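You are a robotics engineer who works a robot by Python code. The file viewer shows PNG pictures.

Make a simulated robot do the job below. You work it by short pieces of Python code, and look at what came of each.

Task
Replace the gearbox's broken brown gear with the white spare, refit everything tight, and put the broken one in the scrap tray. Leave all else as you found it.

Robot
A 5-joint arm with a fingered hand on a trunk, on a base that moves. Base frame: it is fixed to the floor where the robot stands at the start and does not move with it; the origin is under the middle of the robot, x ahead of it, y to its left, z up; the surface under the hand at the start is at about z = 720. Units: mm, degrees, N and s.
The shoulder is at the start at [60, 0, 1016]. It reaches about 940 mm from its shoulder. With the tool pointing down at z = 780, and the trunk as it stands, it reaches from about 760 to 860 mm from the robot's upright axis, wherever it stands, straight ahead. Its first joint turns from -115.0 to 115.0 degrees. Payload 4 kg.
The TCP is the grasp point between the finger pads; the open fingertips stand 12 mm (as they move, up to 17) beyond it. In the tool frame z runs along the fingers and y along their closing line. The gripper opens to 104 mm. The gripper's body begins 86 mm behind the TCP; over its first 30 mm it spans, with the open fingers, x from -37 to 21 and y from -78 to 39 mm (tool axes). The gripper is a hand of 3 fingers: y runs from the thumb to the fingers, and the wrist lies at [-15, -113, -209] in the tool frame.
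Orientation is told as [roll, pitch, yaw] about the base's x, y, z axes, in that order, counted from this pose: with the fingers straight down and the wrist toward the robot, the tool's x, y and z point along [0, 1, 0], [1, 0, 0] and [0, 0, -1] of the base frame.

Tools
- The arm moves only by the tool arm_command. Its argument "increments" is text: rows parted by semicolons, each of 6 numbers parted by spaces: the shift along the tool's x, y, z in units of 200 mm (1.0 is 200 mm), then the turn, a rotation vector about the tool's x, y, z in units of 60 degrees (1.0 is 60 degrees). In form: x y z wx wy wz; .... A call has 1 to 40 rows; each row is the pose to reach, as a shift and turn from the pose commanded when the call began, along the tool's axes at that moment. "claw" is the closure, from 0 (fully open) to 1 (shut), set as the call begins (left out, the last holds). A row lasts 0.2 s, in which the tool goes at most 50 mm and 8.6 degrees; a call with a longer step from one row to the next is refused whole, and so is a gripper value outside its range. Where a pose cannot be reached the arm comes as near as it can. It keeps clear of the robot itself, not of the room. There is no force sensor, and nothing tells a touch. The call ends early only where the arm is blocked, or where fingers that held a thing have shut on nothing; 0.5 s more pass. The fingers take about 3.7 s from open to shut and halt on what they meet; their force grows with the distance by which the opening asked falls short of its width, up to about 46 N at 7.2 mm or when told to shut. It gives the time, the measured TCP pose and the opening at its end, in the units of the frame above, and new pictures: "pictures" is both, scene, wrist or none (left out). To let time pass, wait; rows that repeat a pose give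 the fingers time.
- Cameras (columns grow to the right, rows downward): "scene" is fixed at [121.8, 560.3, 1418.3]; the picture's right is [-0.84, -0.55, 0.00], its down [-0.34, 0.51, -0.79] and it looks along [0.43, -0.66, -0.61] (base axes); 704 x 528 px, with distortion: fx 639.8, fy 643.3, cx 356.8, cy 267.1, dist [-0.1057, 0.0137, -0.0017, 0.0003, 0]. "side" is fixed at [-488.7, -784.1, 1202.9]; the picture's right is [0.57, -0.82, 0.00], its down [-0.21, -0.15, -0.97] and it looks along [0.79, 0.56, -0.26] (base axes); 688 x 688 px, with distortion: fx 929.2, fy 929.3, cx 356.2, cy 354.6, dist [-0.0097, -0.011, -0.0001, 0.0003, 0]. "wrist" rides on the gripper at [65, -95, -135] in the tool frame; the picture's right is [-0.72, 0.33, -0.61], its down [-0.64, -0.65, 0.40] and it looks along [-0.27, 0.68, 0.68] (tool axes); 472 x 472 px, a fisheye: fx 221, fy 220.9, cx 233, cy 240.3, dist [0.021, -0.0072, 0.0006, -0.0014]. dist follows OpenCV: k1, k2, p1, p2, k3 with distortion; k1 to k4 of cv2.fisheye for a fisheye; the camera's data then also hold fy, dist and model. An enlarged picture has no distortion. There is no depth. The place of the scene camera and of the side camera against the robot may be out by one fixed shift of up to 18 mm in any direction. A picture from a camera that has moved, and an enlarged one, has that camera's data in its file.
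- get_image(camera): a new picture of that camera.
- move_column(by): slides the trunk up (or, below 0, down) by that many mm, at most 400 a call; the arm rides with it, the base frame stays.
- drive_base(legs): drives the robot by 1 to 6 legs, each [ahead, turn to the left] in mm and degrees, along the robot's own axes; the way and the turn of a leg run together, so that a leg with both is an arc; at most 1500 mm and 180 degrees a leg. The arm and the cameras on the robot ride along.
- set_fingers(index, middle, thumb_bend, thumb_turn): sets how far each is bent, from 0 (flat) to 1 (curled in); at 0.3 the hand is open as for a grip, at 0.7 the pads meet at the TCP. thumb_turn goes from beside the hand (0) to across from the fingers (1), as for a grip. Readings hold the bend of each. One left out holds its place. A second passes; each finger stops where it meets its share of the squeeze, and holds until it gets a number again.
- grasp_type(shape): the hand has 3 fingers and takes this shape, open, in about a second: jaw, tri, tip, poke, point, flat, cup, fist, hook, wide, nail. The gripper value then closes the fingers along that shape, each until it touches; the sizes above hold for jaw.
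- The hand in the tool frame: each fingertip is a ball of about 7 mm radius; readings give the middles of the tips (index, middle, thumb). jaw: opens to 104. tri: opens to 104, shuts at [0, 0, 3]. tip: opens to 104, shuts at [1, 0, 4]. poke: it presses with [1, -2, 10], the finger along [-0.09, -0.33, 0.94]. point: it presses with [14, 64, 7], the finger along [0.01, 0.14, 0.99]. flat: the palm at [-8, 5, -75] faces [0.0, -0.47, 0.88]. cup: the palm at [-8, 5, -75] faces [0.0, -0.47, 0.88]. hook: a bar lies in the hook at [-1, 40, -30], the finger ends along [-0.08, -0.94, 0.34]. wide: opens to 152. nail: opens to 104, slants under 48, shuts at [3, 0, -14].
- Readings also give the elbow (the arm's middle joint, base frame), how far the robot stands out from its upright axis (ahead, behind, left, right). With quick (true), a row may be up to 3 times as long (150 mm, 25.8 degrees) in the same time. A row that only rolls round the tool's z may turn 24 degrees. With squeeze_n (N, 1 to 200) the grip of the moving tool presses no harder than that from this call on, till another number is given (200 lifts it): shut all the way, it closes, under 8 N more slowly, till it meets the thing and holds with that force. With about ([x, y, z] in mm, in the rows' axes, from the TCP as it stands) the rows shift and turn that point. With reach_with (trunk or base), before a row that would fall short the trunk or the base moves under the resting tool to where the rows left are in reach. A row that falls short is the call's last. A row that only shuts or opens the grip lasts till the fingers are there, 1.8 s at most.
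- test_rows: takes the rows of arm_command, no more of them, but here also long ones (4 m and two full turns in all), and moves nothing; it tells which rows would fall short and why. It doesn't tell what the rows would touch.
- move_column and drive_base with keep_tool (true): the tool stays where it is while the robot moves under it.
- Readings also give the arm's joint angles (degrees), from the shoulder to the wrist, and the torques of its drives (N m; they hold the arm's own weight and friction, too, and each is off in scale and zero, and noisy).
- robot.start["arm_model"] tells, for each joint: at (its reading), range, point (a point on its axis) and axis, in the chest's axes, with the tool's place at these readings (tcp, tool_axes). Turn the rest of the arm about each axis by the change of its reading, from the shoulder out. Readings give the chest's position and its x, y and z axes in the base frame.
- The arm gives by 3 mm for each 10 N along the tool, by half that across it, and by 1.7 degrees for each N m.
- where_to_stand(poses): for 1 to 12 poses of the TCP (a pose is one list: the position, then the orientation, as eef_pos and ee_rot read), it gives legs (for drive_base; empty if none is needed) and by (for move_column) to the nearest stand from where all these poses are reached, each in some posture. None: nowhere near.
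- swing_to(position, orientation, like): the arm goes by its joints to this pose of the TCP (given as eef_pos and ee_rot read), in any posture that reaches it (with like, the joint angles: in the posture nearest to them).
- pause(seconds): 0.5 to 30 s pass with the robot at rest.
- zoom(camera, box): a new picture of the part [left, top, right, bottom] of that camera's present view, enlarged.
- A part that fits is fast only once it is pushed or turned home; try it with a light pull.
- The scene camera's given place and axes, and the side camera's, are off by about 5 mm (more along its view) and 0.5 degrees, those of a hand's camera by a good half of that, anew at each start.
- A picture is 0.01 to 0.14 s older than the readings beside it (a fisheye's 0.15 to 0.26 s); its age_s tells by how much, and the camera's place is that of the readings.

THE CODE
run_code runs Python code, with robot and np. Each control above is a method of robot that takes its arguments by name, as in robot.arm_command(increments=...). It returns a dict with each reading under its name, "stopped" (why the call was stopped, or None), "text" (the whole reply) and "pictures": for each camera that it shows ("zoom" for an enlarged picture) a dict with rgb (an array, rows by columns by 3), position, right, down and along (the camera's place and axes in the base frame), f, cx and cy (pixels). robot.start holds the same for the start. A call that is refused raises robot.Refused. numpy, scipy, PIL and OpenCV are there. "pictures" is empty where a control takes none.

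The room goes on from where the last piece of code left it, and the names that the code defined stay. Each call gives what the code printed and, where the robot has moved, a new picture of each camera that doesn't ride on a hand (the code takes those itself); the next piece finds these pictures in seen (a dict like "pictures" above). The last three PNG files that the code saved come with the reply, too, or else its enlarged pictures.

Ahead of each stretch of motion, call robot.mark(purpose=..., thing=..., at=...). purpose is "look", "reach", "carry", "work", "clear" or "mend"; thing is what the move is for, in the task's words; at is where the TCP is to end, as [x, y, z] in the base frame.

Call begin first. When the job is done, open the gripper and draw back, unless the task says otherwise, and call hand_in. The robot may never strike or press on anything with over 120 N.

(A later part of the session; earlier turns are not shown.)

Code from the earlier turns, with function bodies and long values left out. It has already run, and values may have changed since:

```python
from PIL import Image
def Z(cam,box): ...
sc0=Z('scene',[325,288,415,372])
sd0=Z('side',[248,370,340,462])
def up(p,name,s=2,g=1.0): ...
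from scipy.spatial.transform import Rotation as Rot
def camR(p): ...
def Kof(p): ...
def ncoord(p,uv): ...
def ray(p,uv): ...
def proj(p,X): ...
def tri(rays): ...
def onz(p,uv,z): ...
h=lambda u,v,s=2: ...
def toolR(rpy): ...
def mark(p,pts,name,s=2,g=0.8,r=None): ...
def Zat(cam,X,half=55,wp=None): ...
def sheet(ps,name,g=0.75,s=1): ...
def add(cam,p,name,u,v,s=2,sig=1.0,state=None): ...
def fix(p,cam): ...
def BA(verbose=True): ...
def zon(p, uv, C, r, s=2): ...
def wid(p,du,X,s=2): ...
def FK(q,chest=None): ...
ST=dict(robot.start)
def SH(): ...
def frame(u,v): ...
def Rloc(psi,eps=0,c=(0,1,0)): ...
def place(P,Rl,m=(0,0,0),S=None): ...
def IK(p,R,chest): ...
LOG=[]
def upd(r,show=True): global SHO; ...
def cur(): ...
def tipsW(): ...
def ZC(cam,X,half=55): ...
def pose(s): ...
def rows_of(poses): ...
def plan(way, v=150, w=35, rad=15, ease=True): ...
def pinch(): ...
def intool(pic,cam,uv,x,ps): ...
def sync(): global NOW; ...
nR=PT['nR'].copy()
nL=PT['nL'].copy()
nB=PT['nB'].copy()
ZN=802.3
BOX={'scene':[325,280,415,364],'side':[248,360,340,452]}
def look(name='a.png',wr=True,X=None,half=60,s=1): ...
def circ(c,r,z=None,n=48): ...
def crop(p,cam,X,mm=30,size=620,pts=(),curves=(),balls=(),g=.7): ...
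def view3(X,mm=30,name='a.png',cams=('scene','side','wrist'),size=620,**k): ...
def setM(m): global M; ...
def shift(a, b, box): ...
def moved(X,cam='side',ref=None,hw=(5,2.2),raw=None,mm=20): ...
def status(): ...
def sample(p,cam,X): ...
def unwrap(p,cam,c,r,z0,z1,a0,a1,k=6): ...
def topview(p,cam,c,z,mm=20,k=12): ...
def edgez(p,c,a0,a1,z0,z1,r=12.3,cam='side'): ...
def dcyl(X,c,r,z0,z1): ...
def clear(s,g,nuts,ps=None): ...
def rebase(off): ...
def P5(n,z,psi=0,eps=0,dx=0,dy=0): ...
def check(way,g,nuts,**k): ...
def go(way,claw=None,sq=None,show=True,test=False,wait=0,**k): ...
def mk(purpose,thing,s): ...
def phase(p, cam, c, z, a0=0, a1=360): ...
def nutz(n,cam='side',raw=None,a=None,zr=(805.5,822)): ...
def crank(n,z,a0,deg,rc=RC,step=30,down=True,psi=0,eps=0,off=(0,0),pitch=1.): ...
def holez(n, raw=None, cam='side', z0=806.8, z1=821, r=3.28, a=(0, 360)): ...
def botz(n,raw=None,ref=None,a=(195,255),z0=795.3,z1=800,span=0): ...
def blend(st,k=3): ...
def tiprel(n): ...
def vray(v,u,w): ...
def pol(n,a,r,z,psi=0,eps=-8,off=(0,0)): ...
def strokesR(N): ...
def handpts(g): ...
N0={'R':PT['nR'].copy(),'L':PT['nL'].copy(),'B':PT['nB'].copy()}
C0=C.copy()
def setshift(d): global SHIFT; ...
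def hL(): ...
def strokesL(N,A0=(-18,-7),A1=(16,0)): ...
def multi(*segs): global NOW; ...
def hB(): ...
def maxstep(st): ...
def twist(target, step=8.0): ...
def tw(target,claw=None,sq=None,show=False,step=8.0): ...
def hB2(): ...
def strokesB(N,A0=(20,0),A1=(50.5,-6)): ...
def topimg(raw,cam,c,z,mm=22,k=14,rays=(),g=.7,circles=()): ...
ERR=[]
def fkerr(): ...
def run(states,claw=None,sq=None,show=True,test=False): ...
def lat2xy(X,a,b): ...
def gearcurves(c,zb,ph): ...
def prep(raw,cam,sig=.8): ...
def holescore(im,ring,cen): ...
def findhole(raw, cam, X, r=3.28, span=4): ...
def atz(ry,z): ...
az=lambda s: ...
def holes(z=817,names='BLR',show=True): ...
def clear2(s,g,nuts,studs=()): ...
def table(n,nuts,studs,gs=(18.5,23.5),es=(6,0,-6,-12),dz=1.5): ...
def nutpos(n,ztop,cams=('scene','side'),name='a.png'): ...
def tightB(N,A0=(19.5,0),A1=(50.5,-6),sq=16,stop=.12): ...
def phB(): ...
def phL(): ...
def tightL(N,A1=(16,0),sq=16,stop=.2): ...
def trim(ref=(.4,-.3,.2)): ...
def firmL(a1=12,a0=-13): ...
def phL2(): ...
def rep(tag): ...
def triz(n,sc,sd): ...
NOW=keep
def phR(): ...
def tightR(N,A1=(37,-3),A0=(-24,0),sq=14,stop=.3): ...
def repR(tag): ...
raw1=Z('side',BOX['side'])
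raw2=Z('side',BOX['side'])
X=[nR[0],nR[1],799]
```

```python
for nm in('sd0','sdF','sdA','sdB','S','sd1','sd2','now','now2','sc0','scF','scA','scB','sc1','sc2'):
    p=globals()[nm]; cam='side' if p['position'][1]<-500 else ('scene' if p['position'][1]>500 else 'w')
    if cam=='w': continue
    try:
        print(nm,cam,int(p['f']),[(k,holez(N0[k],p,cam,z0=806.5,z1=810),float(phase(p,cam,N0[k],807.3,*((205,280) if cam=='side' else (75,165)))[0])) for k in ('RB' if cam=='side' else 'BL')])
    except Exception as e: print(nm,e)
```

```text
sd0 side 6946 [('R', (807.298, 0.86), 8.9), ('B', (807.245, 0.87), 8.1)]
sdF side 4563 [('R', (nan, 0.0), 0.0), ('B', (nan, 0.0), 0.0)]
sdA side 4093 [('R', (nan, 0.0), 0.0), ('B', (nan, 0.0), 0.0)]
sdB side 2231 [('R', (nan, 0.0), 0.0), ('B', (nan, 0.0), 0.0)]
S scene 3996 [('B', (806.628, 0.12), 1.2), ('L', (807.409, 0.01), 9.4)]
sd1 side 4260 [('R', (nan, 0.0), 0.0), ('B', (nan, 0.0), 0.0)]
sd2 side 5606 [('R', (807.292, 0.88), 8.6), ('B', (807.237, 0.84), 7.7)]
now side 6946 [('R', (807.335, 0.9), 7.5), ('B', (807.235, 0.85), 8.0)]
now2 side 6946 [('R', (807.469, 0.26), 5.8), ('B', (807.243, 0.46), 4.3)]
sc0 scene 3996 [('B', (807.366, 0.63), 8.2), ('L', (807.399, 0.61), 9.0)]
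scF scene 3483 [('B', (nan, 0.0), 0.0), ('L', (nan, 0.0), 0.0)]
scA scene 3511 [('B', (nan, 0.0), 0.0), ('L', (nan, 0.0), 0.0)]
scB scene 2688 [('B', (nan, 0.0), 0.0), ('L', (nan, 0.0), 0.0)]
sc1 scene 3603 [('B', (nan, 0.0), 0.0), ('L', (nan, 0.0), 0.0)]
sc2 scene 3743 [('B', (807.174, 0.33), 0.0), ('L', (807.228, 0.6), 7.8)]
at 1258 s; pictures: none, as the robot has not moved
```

```python
mk('work','thumb nut',P5(nR,ZN,-21))
rebase([-.5,0,-.4])
tw(P5(nR,ZN+.1,18,0)); repR('open')
for i,a in enumerate((3,-9,-21)):
    tw(P5(nR,ZN,a,0,dy=-.3),step=6,**(dict(claw=1,sq=32) if i==0 else {})); repR(str(a))
    if abs(ST['joint torques'][0])>5: break
P=nutpos(nR,807.3)
```

```text
open h -0.014 q0.46 (np.float64(0.6), np.float64(5.62)) tq -0.1 -13.3 -0.10 err [-0.74 -1.3  -1.39] [0.5, 21.8, 4.2] [-0.6, -23.2, 3.0]
3 h -0.101 q0.68 (np.float64(5.3), np.float64(3.84)) tq 1.9 -15.0 -0.10 err [-0.14 -0.78 -0.71] [0.1, 15.8, 2.9] [-2.9, -15.5, 0.9]
-9 h -0.138 q0.95 (np.float64(13.2), np.float64(6.19)) tq 0.9 -13.5 -0.03 err [-0.14 -0.34 -0.73] [0.1, 15.8, 2.9] [-1.5, -16.2, 1.8]
-21 h -0.159 q0.89 (np.float64(14.4), np.float64(14.26)) tq 1.5 -14.6 0.04 err [-0.8   0.21  0.46] [1.1, 16.6, 2.9] [-0.5, -15.2, 1.8]
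lat -0.02 0.25
lat -0.05 0.85
[ -0.01   0.   807.18] [0.08, 0.08]
at 1266 s; pictures: scene, side, a.png
```

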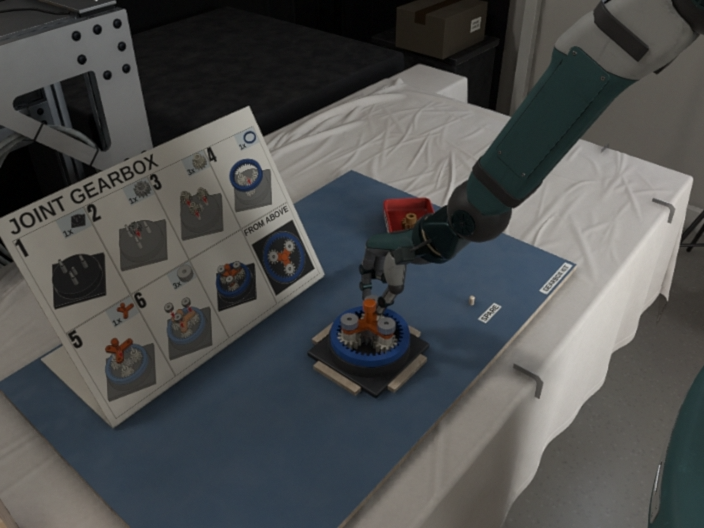

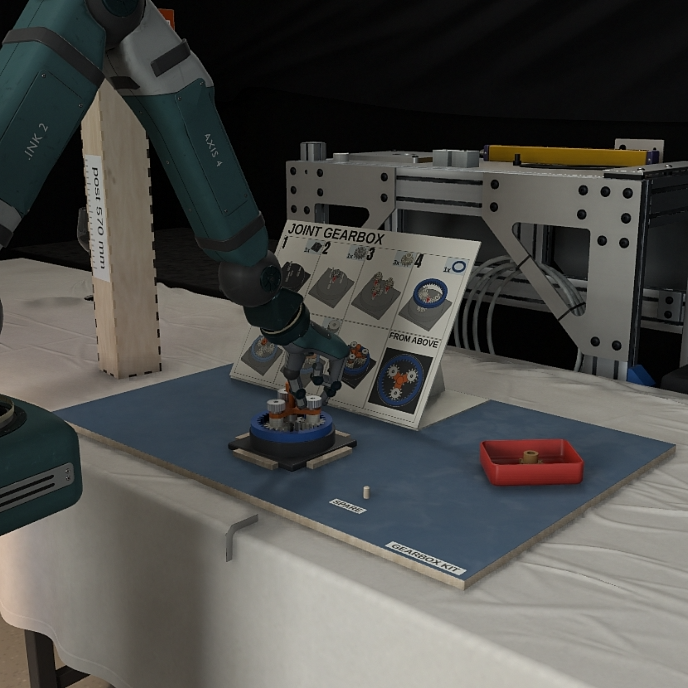

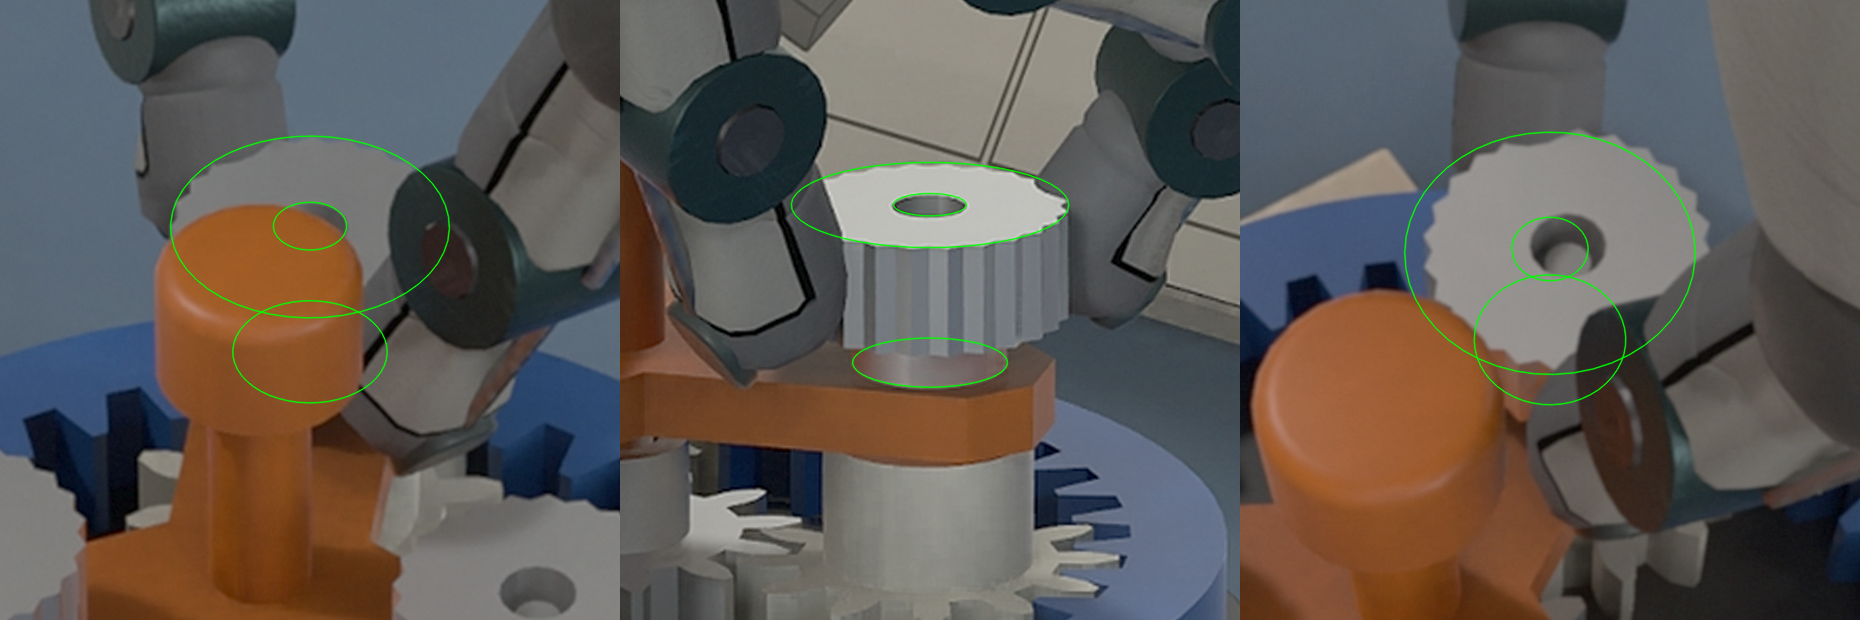

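```python
way=[P5(nR,815,-5),P5(nR,850,18,dx=-4),P5(nB,851,34,dx=-3,dy=1),P5(nB,820,42,-2),P5(nB,ZN+.5,48,-5)]
st=plan(way,v=100,w=26,rad=14)
print([(float(c[0]),c[1]) for c in(clear(s,23.5,[nL]) for s in st)])
print([(float(c[0]),c[1]) for c in(clear(s,23.5,[nL,nB,nR]) for s in st)])
Rs=[pose(s)[1] for s in np.vstack([[NOW],st])]; print(np.array([np.degrees(Rot.from_matrix(a.T@b).magnitude()) for a,b in zip(Rs,Rs[1:])]))
```

```text
[(5.5, 'arm'), (5.7, 'knob'), (5.8, 'knob'), (6.1, 'knob'), (6.4, 'knob'), (6.7, 'knob'), (7.3, 'knob'), (8.3, 'knob'), (9.5, 'knob'), (10.8, 'knob'), (12.1, 'knob'), (13.6, 'knob'), (16.0, 'knob'), (18.9, 'knob'), (22.0, 'knob'), (24.9, 'knob'), (23.5, 'knob'), (19.5, 'knob'), (16.8, 'knob'), (16.9, 'knob'), (16.9, 'knob'), (16.3, 'knob'), (14.2, 'knob'), (10.4, 'knob'), (8.8, 'knob'), (9.2, 'knob'), (9.8, 'knob'), (10.8, 'knob'), (11.5, 'arm'), (9.3, 'arm'), (7.8, 'arm')]
[(3.5, 'nut2'), (3.5, 'nut2'), (3.5, 'nut2'), (3.5, 'nut2'), (3.6, 'nut2'), (3.9, 'nut2'), (4.7, 'nut2'), (6.0, 'nut2'), (8.1, 'nut2'), (10.8, 'knob'), (12.1, 'knob'), (13.6, 'knob'), (16.0, 'knob'), (18.9, 'knob'), (22.0, 'knob'), (24.9, 'knob'), (23.5, 'knob'), (19.5, 'knob'), (16.8, 'knob'), (16.9, 'knob'), (16.9, 'knob'), (16.3, 'knob'), (14.2, 'knob'), (10.4, 'knob'), (8.8, 'knob'), (9.2, 'knob'), (7.0, 'nut1'), (4.9, 'nut1'), (3.7, 'nut1'), (3.5, 'nut1'), (3.5, 'nut1')]
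[1.2  1.61 1.98 2.32 2.62 2.89 3.13 3.34 3.52 3.67 3.81 3.92 4.03 4.13 4.26 4.4  4.52 4.54 4.51 4.52 4.53 4.52 4.28 3.75 3.48 3.37 3.2  2.97 2.68
 2.32 1.84]
at 1266 s; pictures: none, as the robot has not moved
```

```python
mk('clear','thumb nut',NOW); run(np.array([NOW]),claw=.72); repR('open')
rebase([-.3,-.5,-.3])
nBm=nB+[-.1,-.07,0]
def repB(tag):
    raw=Z('scene',BOX['scene']); z,q=holez(nBm,raw,'scene',z0=806,z1=809); tq=ST['joint torques']
    print(tag,'h %.2f q%.2f side %.2f'%(z-807.366,q,hB2()),phase(raw,'scene',nBm,807.3,75,165),'q1',ST['joint angles'][0],'tq %.1f %.1f %.2f'%(tq[0],tq[1],tq[6]),'err',ERR[-1][0],ST['fingertips'][0],ST['fingertips'][2])
repB('before')
mk('reach','thumb nut',way[-1])
go(way,v=130,w=38,rad=14)
t=tipsW(); vs=view3([nB[0],nB[1],803],32,'a.png',balls=[t[0],t[2]]); print(ST['joint angles'])
print([ (r['joint angles'][0],r['joint angles'][6]) for r in LOG if 700<r['clock']<885][-14:])
```

```text
t 1267.5 stop None err [-0.7  -1.19  0.86] [-0.15 -0.04  0.21] w 29.9 pinch [472.43 -33.04 803.12] tips [-0.1, 21.2, 3.6] [-0.7, -23.3, 2.8] tq [0.07, -12.57, -5.47, -0.61, -0.15]
   fk [ 0.53 -0.57  1.97]
open h -0.024 q0.88 (np.float64(0.7), np.float64(17.84)) tq 0.1 -12.6 -0.15 err [-0.7  -1.19  0.86] [-0.1, 21.2, 3.6] [-0.7, -23.3, 2.8]
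before h -0.13 q0.61 side -0.04 (np.float64(11.2), np.float64(2.42)) q1 7.0 tq 0.1 -12.6 -0.15 err [-0.7  -1.19  0.86] [-0.1, 21.2, 3.6] [-0.7, -23.3, 2.8]
t 1272.4 stop None err [-0.07 -1.07  0.25] [0.   0.32 0.1 ] w 29.8 pinch [432.08  -2.43 803.87] tips [-0.1, 21.2, 3.6] [-0.7, -23.3, 2.8] tq [0.39, -10.92, -3.9, -0.8, -0.12]
   fk [-0.49 -1.18  1.5 ]
[-3.3, 26.9, 0.0, 142.4, 0.0, -45.0, -68.0]
[(-0.2, -24.7), (-3.8, -74.0), (-0.2, -24.7), (-3.9, -74.0), (-0.2, -24.8), (-3.9, -74.0), (-0.2, -24.6), (-3.9, -74.0), (0.0, -24.8), (-2.6, -55.1), (-0.2, -24.8), (-2.6, -55.2), (-0.4, -24.5), (-0.2, -24.6)]
at 1272 s; pictures: scene, side, a.png
```

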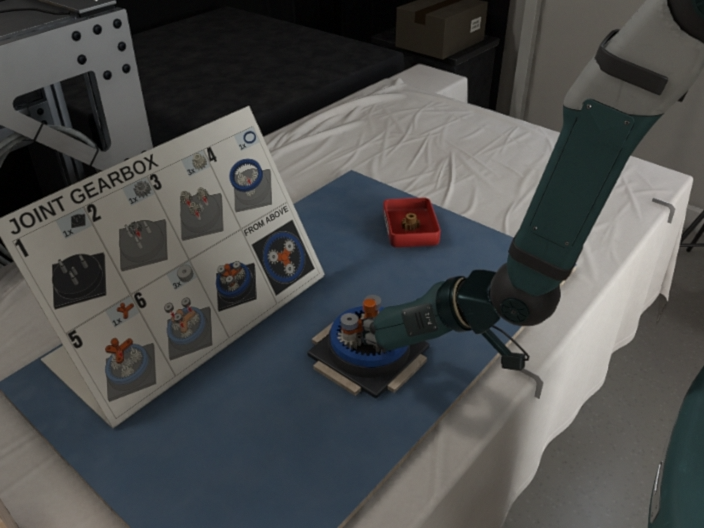

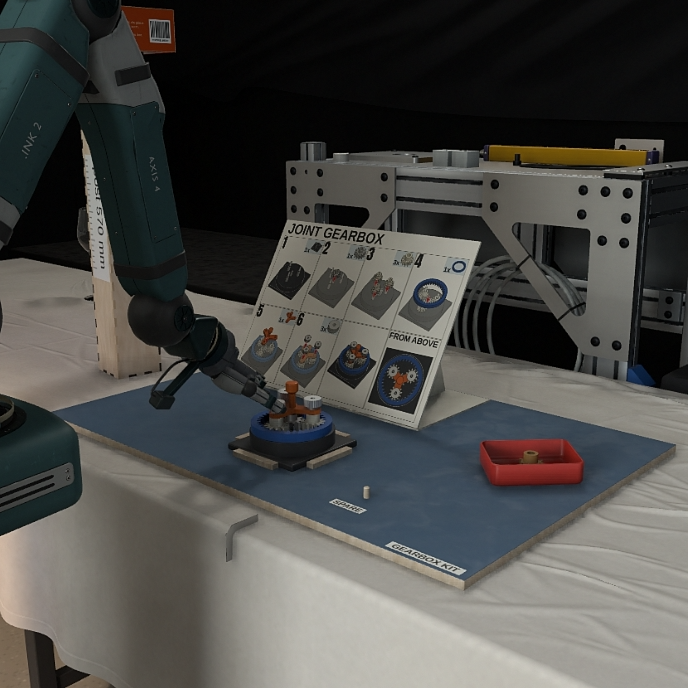

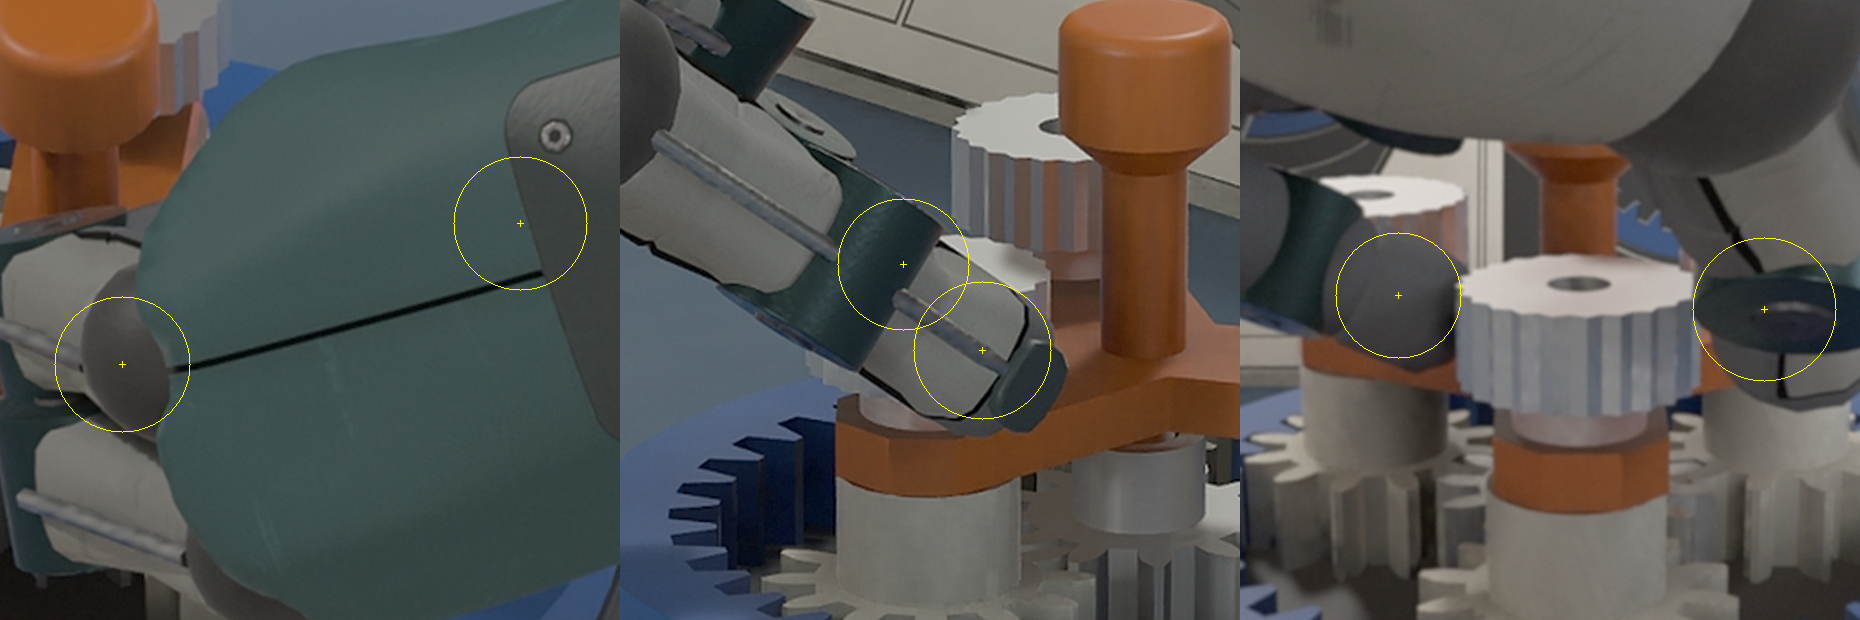

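```python
rebase([0,-.5,.2])
mk('work','thumb nut',P5(nB,ZN+.2,20))
tw(P5(nB,ZN+.2,20,0),claw=1,sq=30,step=6,show=True); repB('held')
P=nutpos(nB,807.3)
```

```text
t 1275.5 stop None err [0.67 0.51 0.72] [-0.26 -0.1   0.38] w 18.3 pinch [433.09   0.06 803.32] tips [2.3, 15.7, 3.6] [-1.5, -15.9, 3.0] tq [0.85, -11.6, -4.98, -0.39, -0.1]
   fk [1.1  0.   1.72]
held h -0.23 q0.58 side -0.13 (np.float64(15.0), np.float64(2.63)) q1 -0.2 tq 0.8 -11.6 -0.10 err [0.67 0.51 0.72] [2.3, 15.7, 3.6] [-1.5, -15.9, 3.0]
lat 0.15 0.58
lat 3.36 0.23
[  1.48  -1.95 806.62] [1.33, 1.33]
at 1276 s; pictures: scene, side, a.png
```

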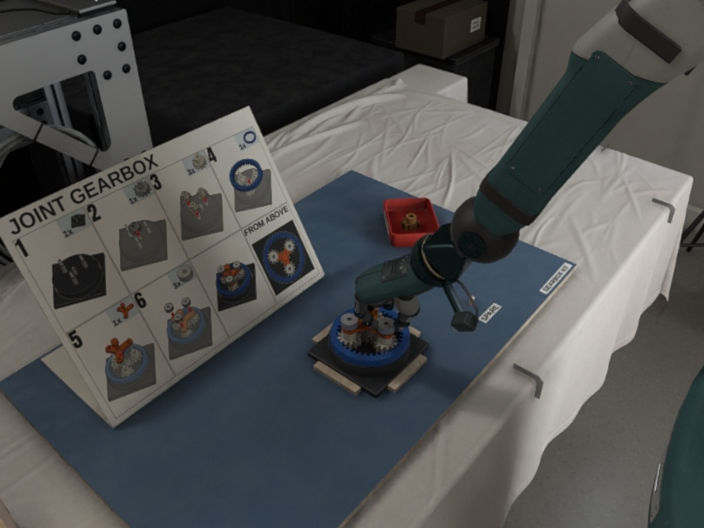

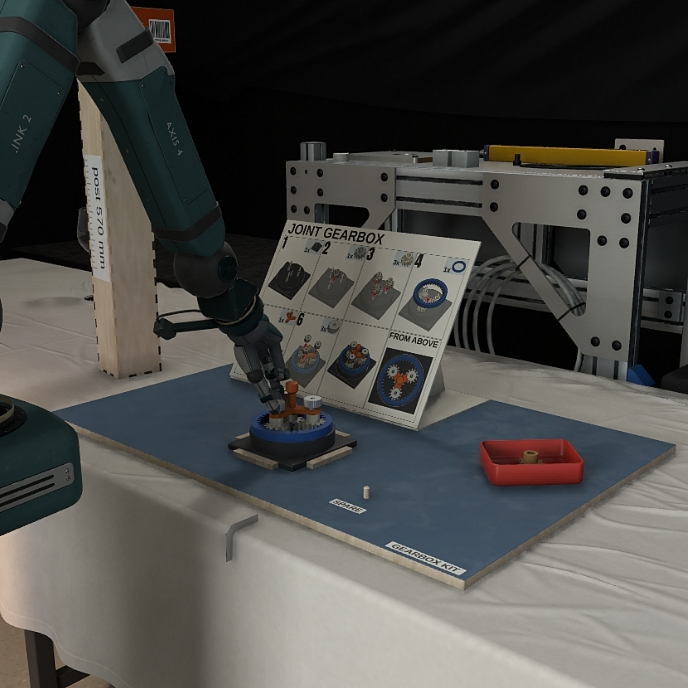

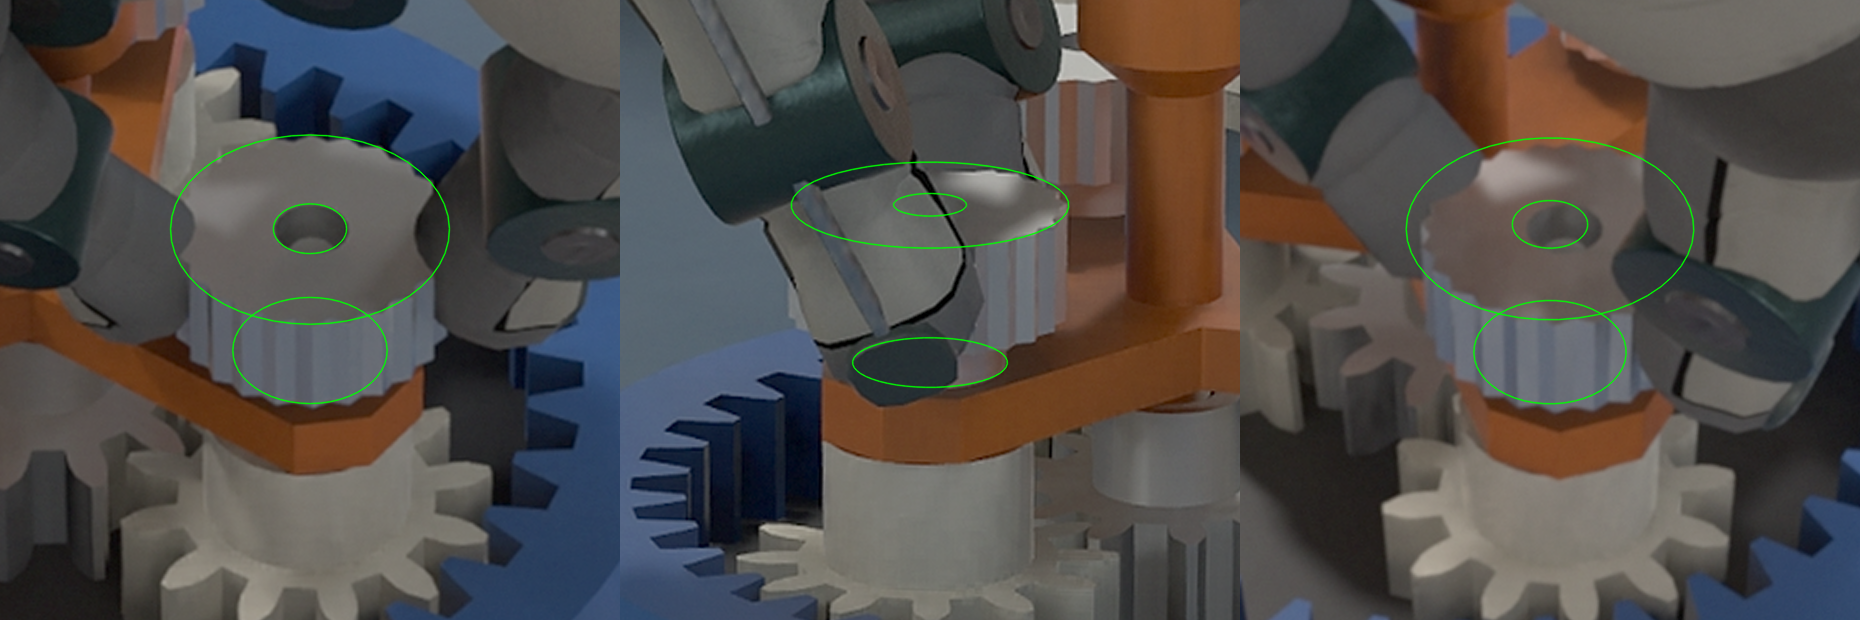

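```python
tw(P5(nB,ZN+.3,50.5,-6),claw=.72)
tw(P5(nB,ZN,19,0),claw=1,sq=32,step=6,show=True); repB('held')
P=nutpos(nB,807.3)
```

```text
t 1282.7 stop None err [-2.26  2.56 -1.29] [0.19 0.17 0.2 ] w 18.4 pinch [429.43   2.22 801.9 ] tips [2.6, 15.0, 3.1] [-1.6, -16.5, 1.8] tq [3.24, -11.89, -6.53, -0.92, -0.22]
   fk [-0.84  2.8   0.49]
held h -0.27 q0.59 side -0.16 (np.float64(5.2), np.float64(2.44)) q1 -0.3 tq 3.2 -11.9 -0.22 err [-2.26  2.56 -1.29] [2.6, 15.0, 3.1] [-1.6, -16.5, 1.8]
lat 0.13 0.57
lat 3.47 0.29
[  1.56  -2.15 806.2 ] [1.19, 1.19]
at 1283 s; pictures: scene, side, a.png
```

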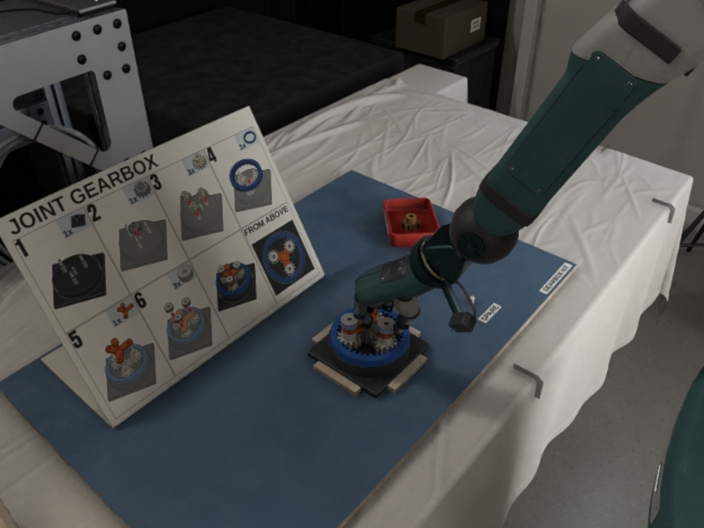

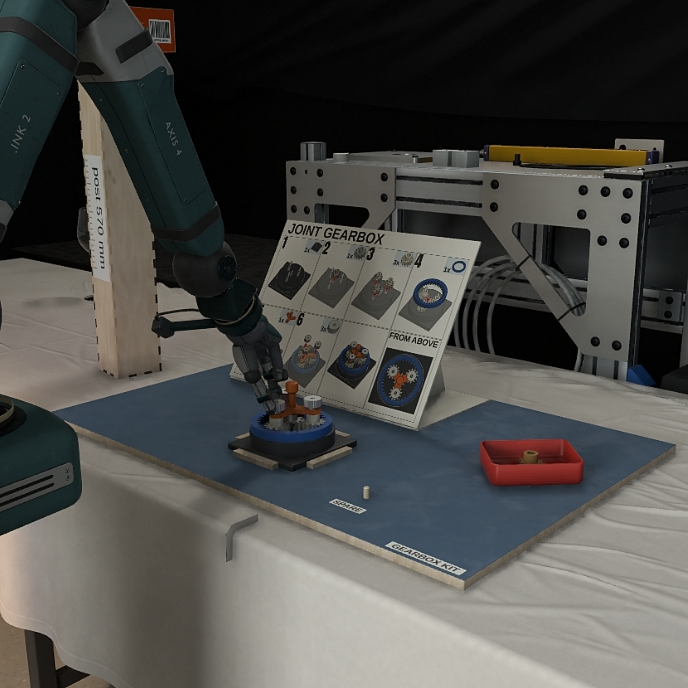

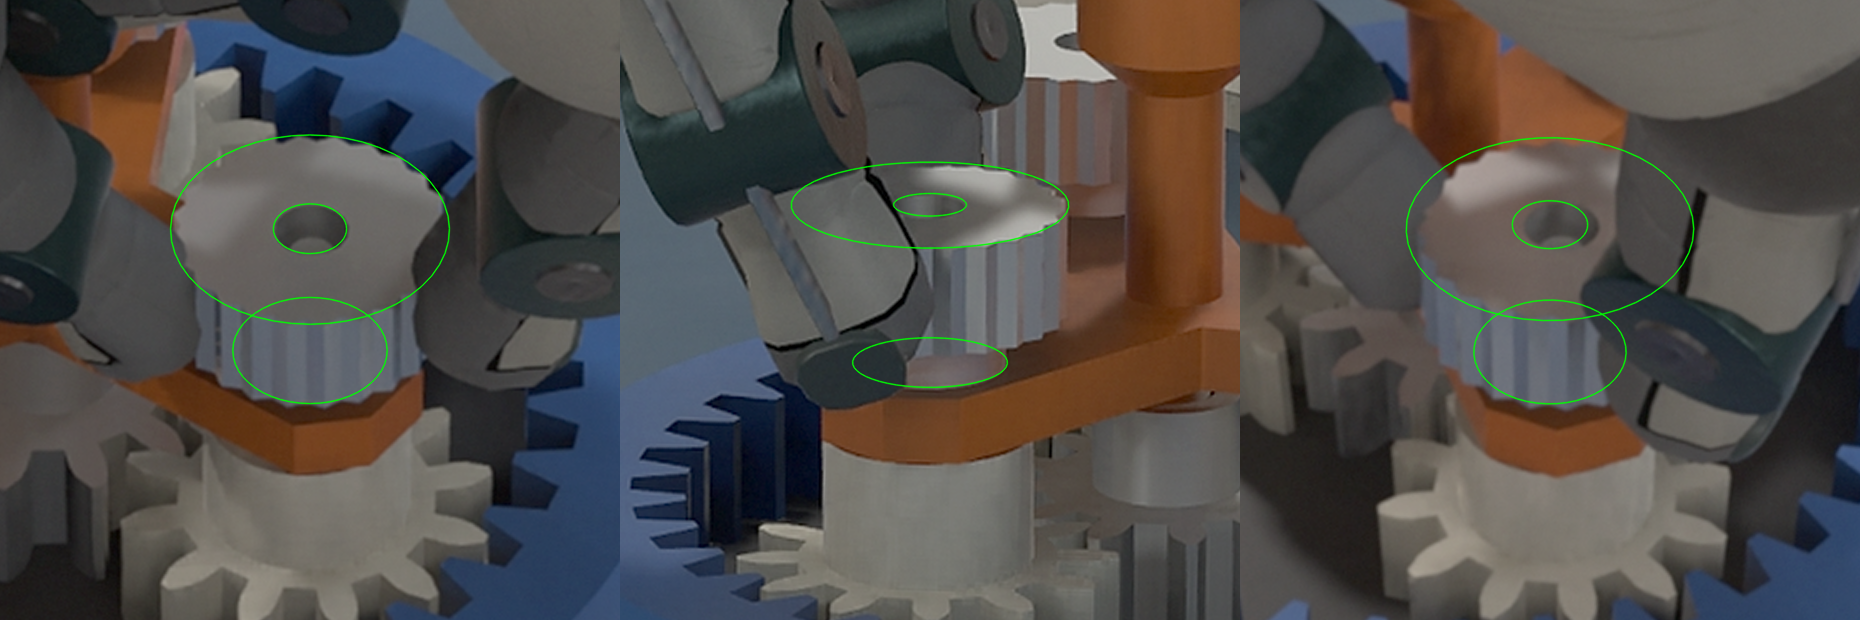

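```python
end=[385,-40,965,0,0]
mk('clear','gearbox',end)
way=[P5(nB,815,27,dx=-2,dy=2),P5(nB,862,26,dx=-7,dy=2)]
print([(float(c[0]),c[1]) for c in(clear(s,23.5,[nL,nR,nB]) for s in plan(way,v=90,w=30))])
go(way,claw=.72,wait=1,v=90,w=30)
go([P5(nB,915,12,dx=-22,dy=-8),end],test=True)
print([(float(c[0]),c[1]) for c in(clear(s,59,[nL,nR,nB]) for s in plan([P5(nB,915,12,dx=-22,dy=-8),end],v=80,w=25))])
go([P5(nB,915,12,dx=-22,dy=-8),end],claw=0,v=80,w=25)
print(ST['grip_width'])
sc=Z('scene',BOX['scene']); sd=Z('side',BOX['side'])
top=np.hstack([crop(sc0,'scene',[*C0[:2],785],62,size=760)['rgb'],crop(sd0,'side',[*C0[:2],785],62,size=760)['rgb']])
bot=np.hstack([crop(sc,'scene',[*C0[:2],785],62,size=760)['rgb'],crop(sd,'side',[*C0[:2],785],62,size=760)['rgb']])
Image.fromarray(np.vstack([top,bot])).save('a.png')
view3([570,-317,745],70,'b.png',cams=('scene','side'))
for k,n in(('B',nB),('L',nL),('R',nR)): print(k,triz(N0[k],sc0,sd0),triz(n,sc,sd))
repB('final'); repR('final'); print(phL())
```

```text
[(2.1, 'knob'), (2.7, 'knob'), (3.5, 'knob'), (5.4, 'knob'), (14.2, 'knob'), (24.6, 'knob'), (30.9, 'knob')]
t 1285.1 stop None err [ 0.29 -0.47  1.09] [-0.16 -0.2   0.25] w 28.6 pinch [424.79   0.58 863.36] tips [0.1, 20.8, 3.8] [0.5, -23.1, 2.5] tq [-0.03, -9.4, -6.34, -0.5, -0.12]
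   fk [ 1.5  -0.13  2.29]
every row is in reach
fingertips at the last pose, as now bent (base frame): [[406.0, -43.0, 965.0], [380.0, -48.0, 1017.0], [362.0, -38.0, 966.0]]
[(39.3, 'knob'), (41.8, 'knob'), (45.5, 'knob'), (50.5, 'knob'), (56.7, 'knob'), (64.0, 'knob'), (72.0, 'knob'), (80.7, 'knob'), (89.4, 'knob'), (97.7, 'knob'), (105.9, 'knob'), (114.0, 'knob'), (121.6, 'knob'), (128.1, 'knob'), (133.3, 'knob'), (136.7, 'knob')]
t 1288.8 stop None err [ 0.05  0.61 -1.  ] [ 0.09 -0.11 -0.05] w 95.4 pinch [382.46 -39.24 964.45] tips [0.1, 54.1, 4.3] [0.3, -59.5, 1.6] tq [0.49, -6.49, -7.73, -0.44, -0.13]
   fk [ 0.37 -0.03  1.18]
95.4
B [433.36  -0.52 807.3    0.06   0.61   0.84] [432.24  -0.42 807.26   0.07   0.59   0.81]
L [481.08  20.4  807.26   0.07   0.63   0.29] [479.91  20.54 807.29   0.09   0.62   0.4 ]
R [475.46 -31.39 807.35   0.08   0.28   0.83] [474.25 -31.34 807.31   0.05   0.26   0.83]
final h -0.15 q0.61 side -0.04 (np.float64(1.1), np.float64(2.3)) q1 7.5 tq 0.5 -6.5 -0.13 err [ 0.05  0.61 -1.  ] [0.1, 54.1, 4.3] [0.3, -59.5, 1.6]
final h -0.023 q0.86 (np.float64(0.7), np.float64(17.78)) tq 0.5 -6.5 -0.13 err [ 0.05  0.61 -1.  ] [0.1, 54.1, 4.3] [0.3, -59.5, 1.6]
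(-0.1, 0.62, (np.float64(12.3), np.float64(2.33)))
at 1295 s; pictures: scene, side, a.png, b.png
```

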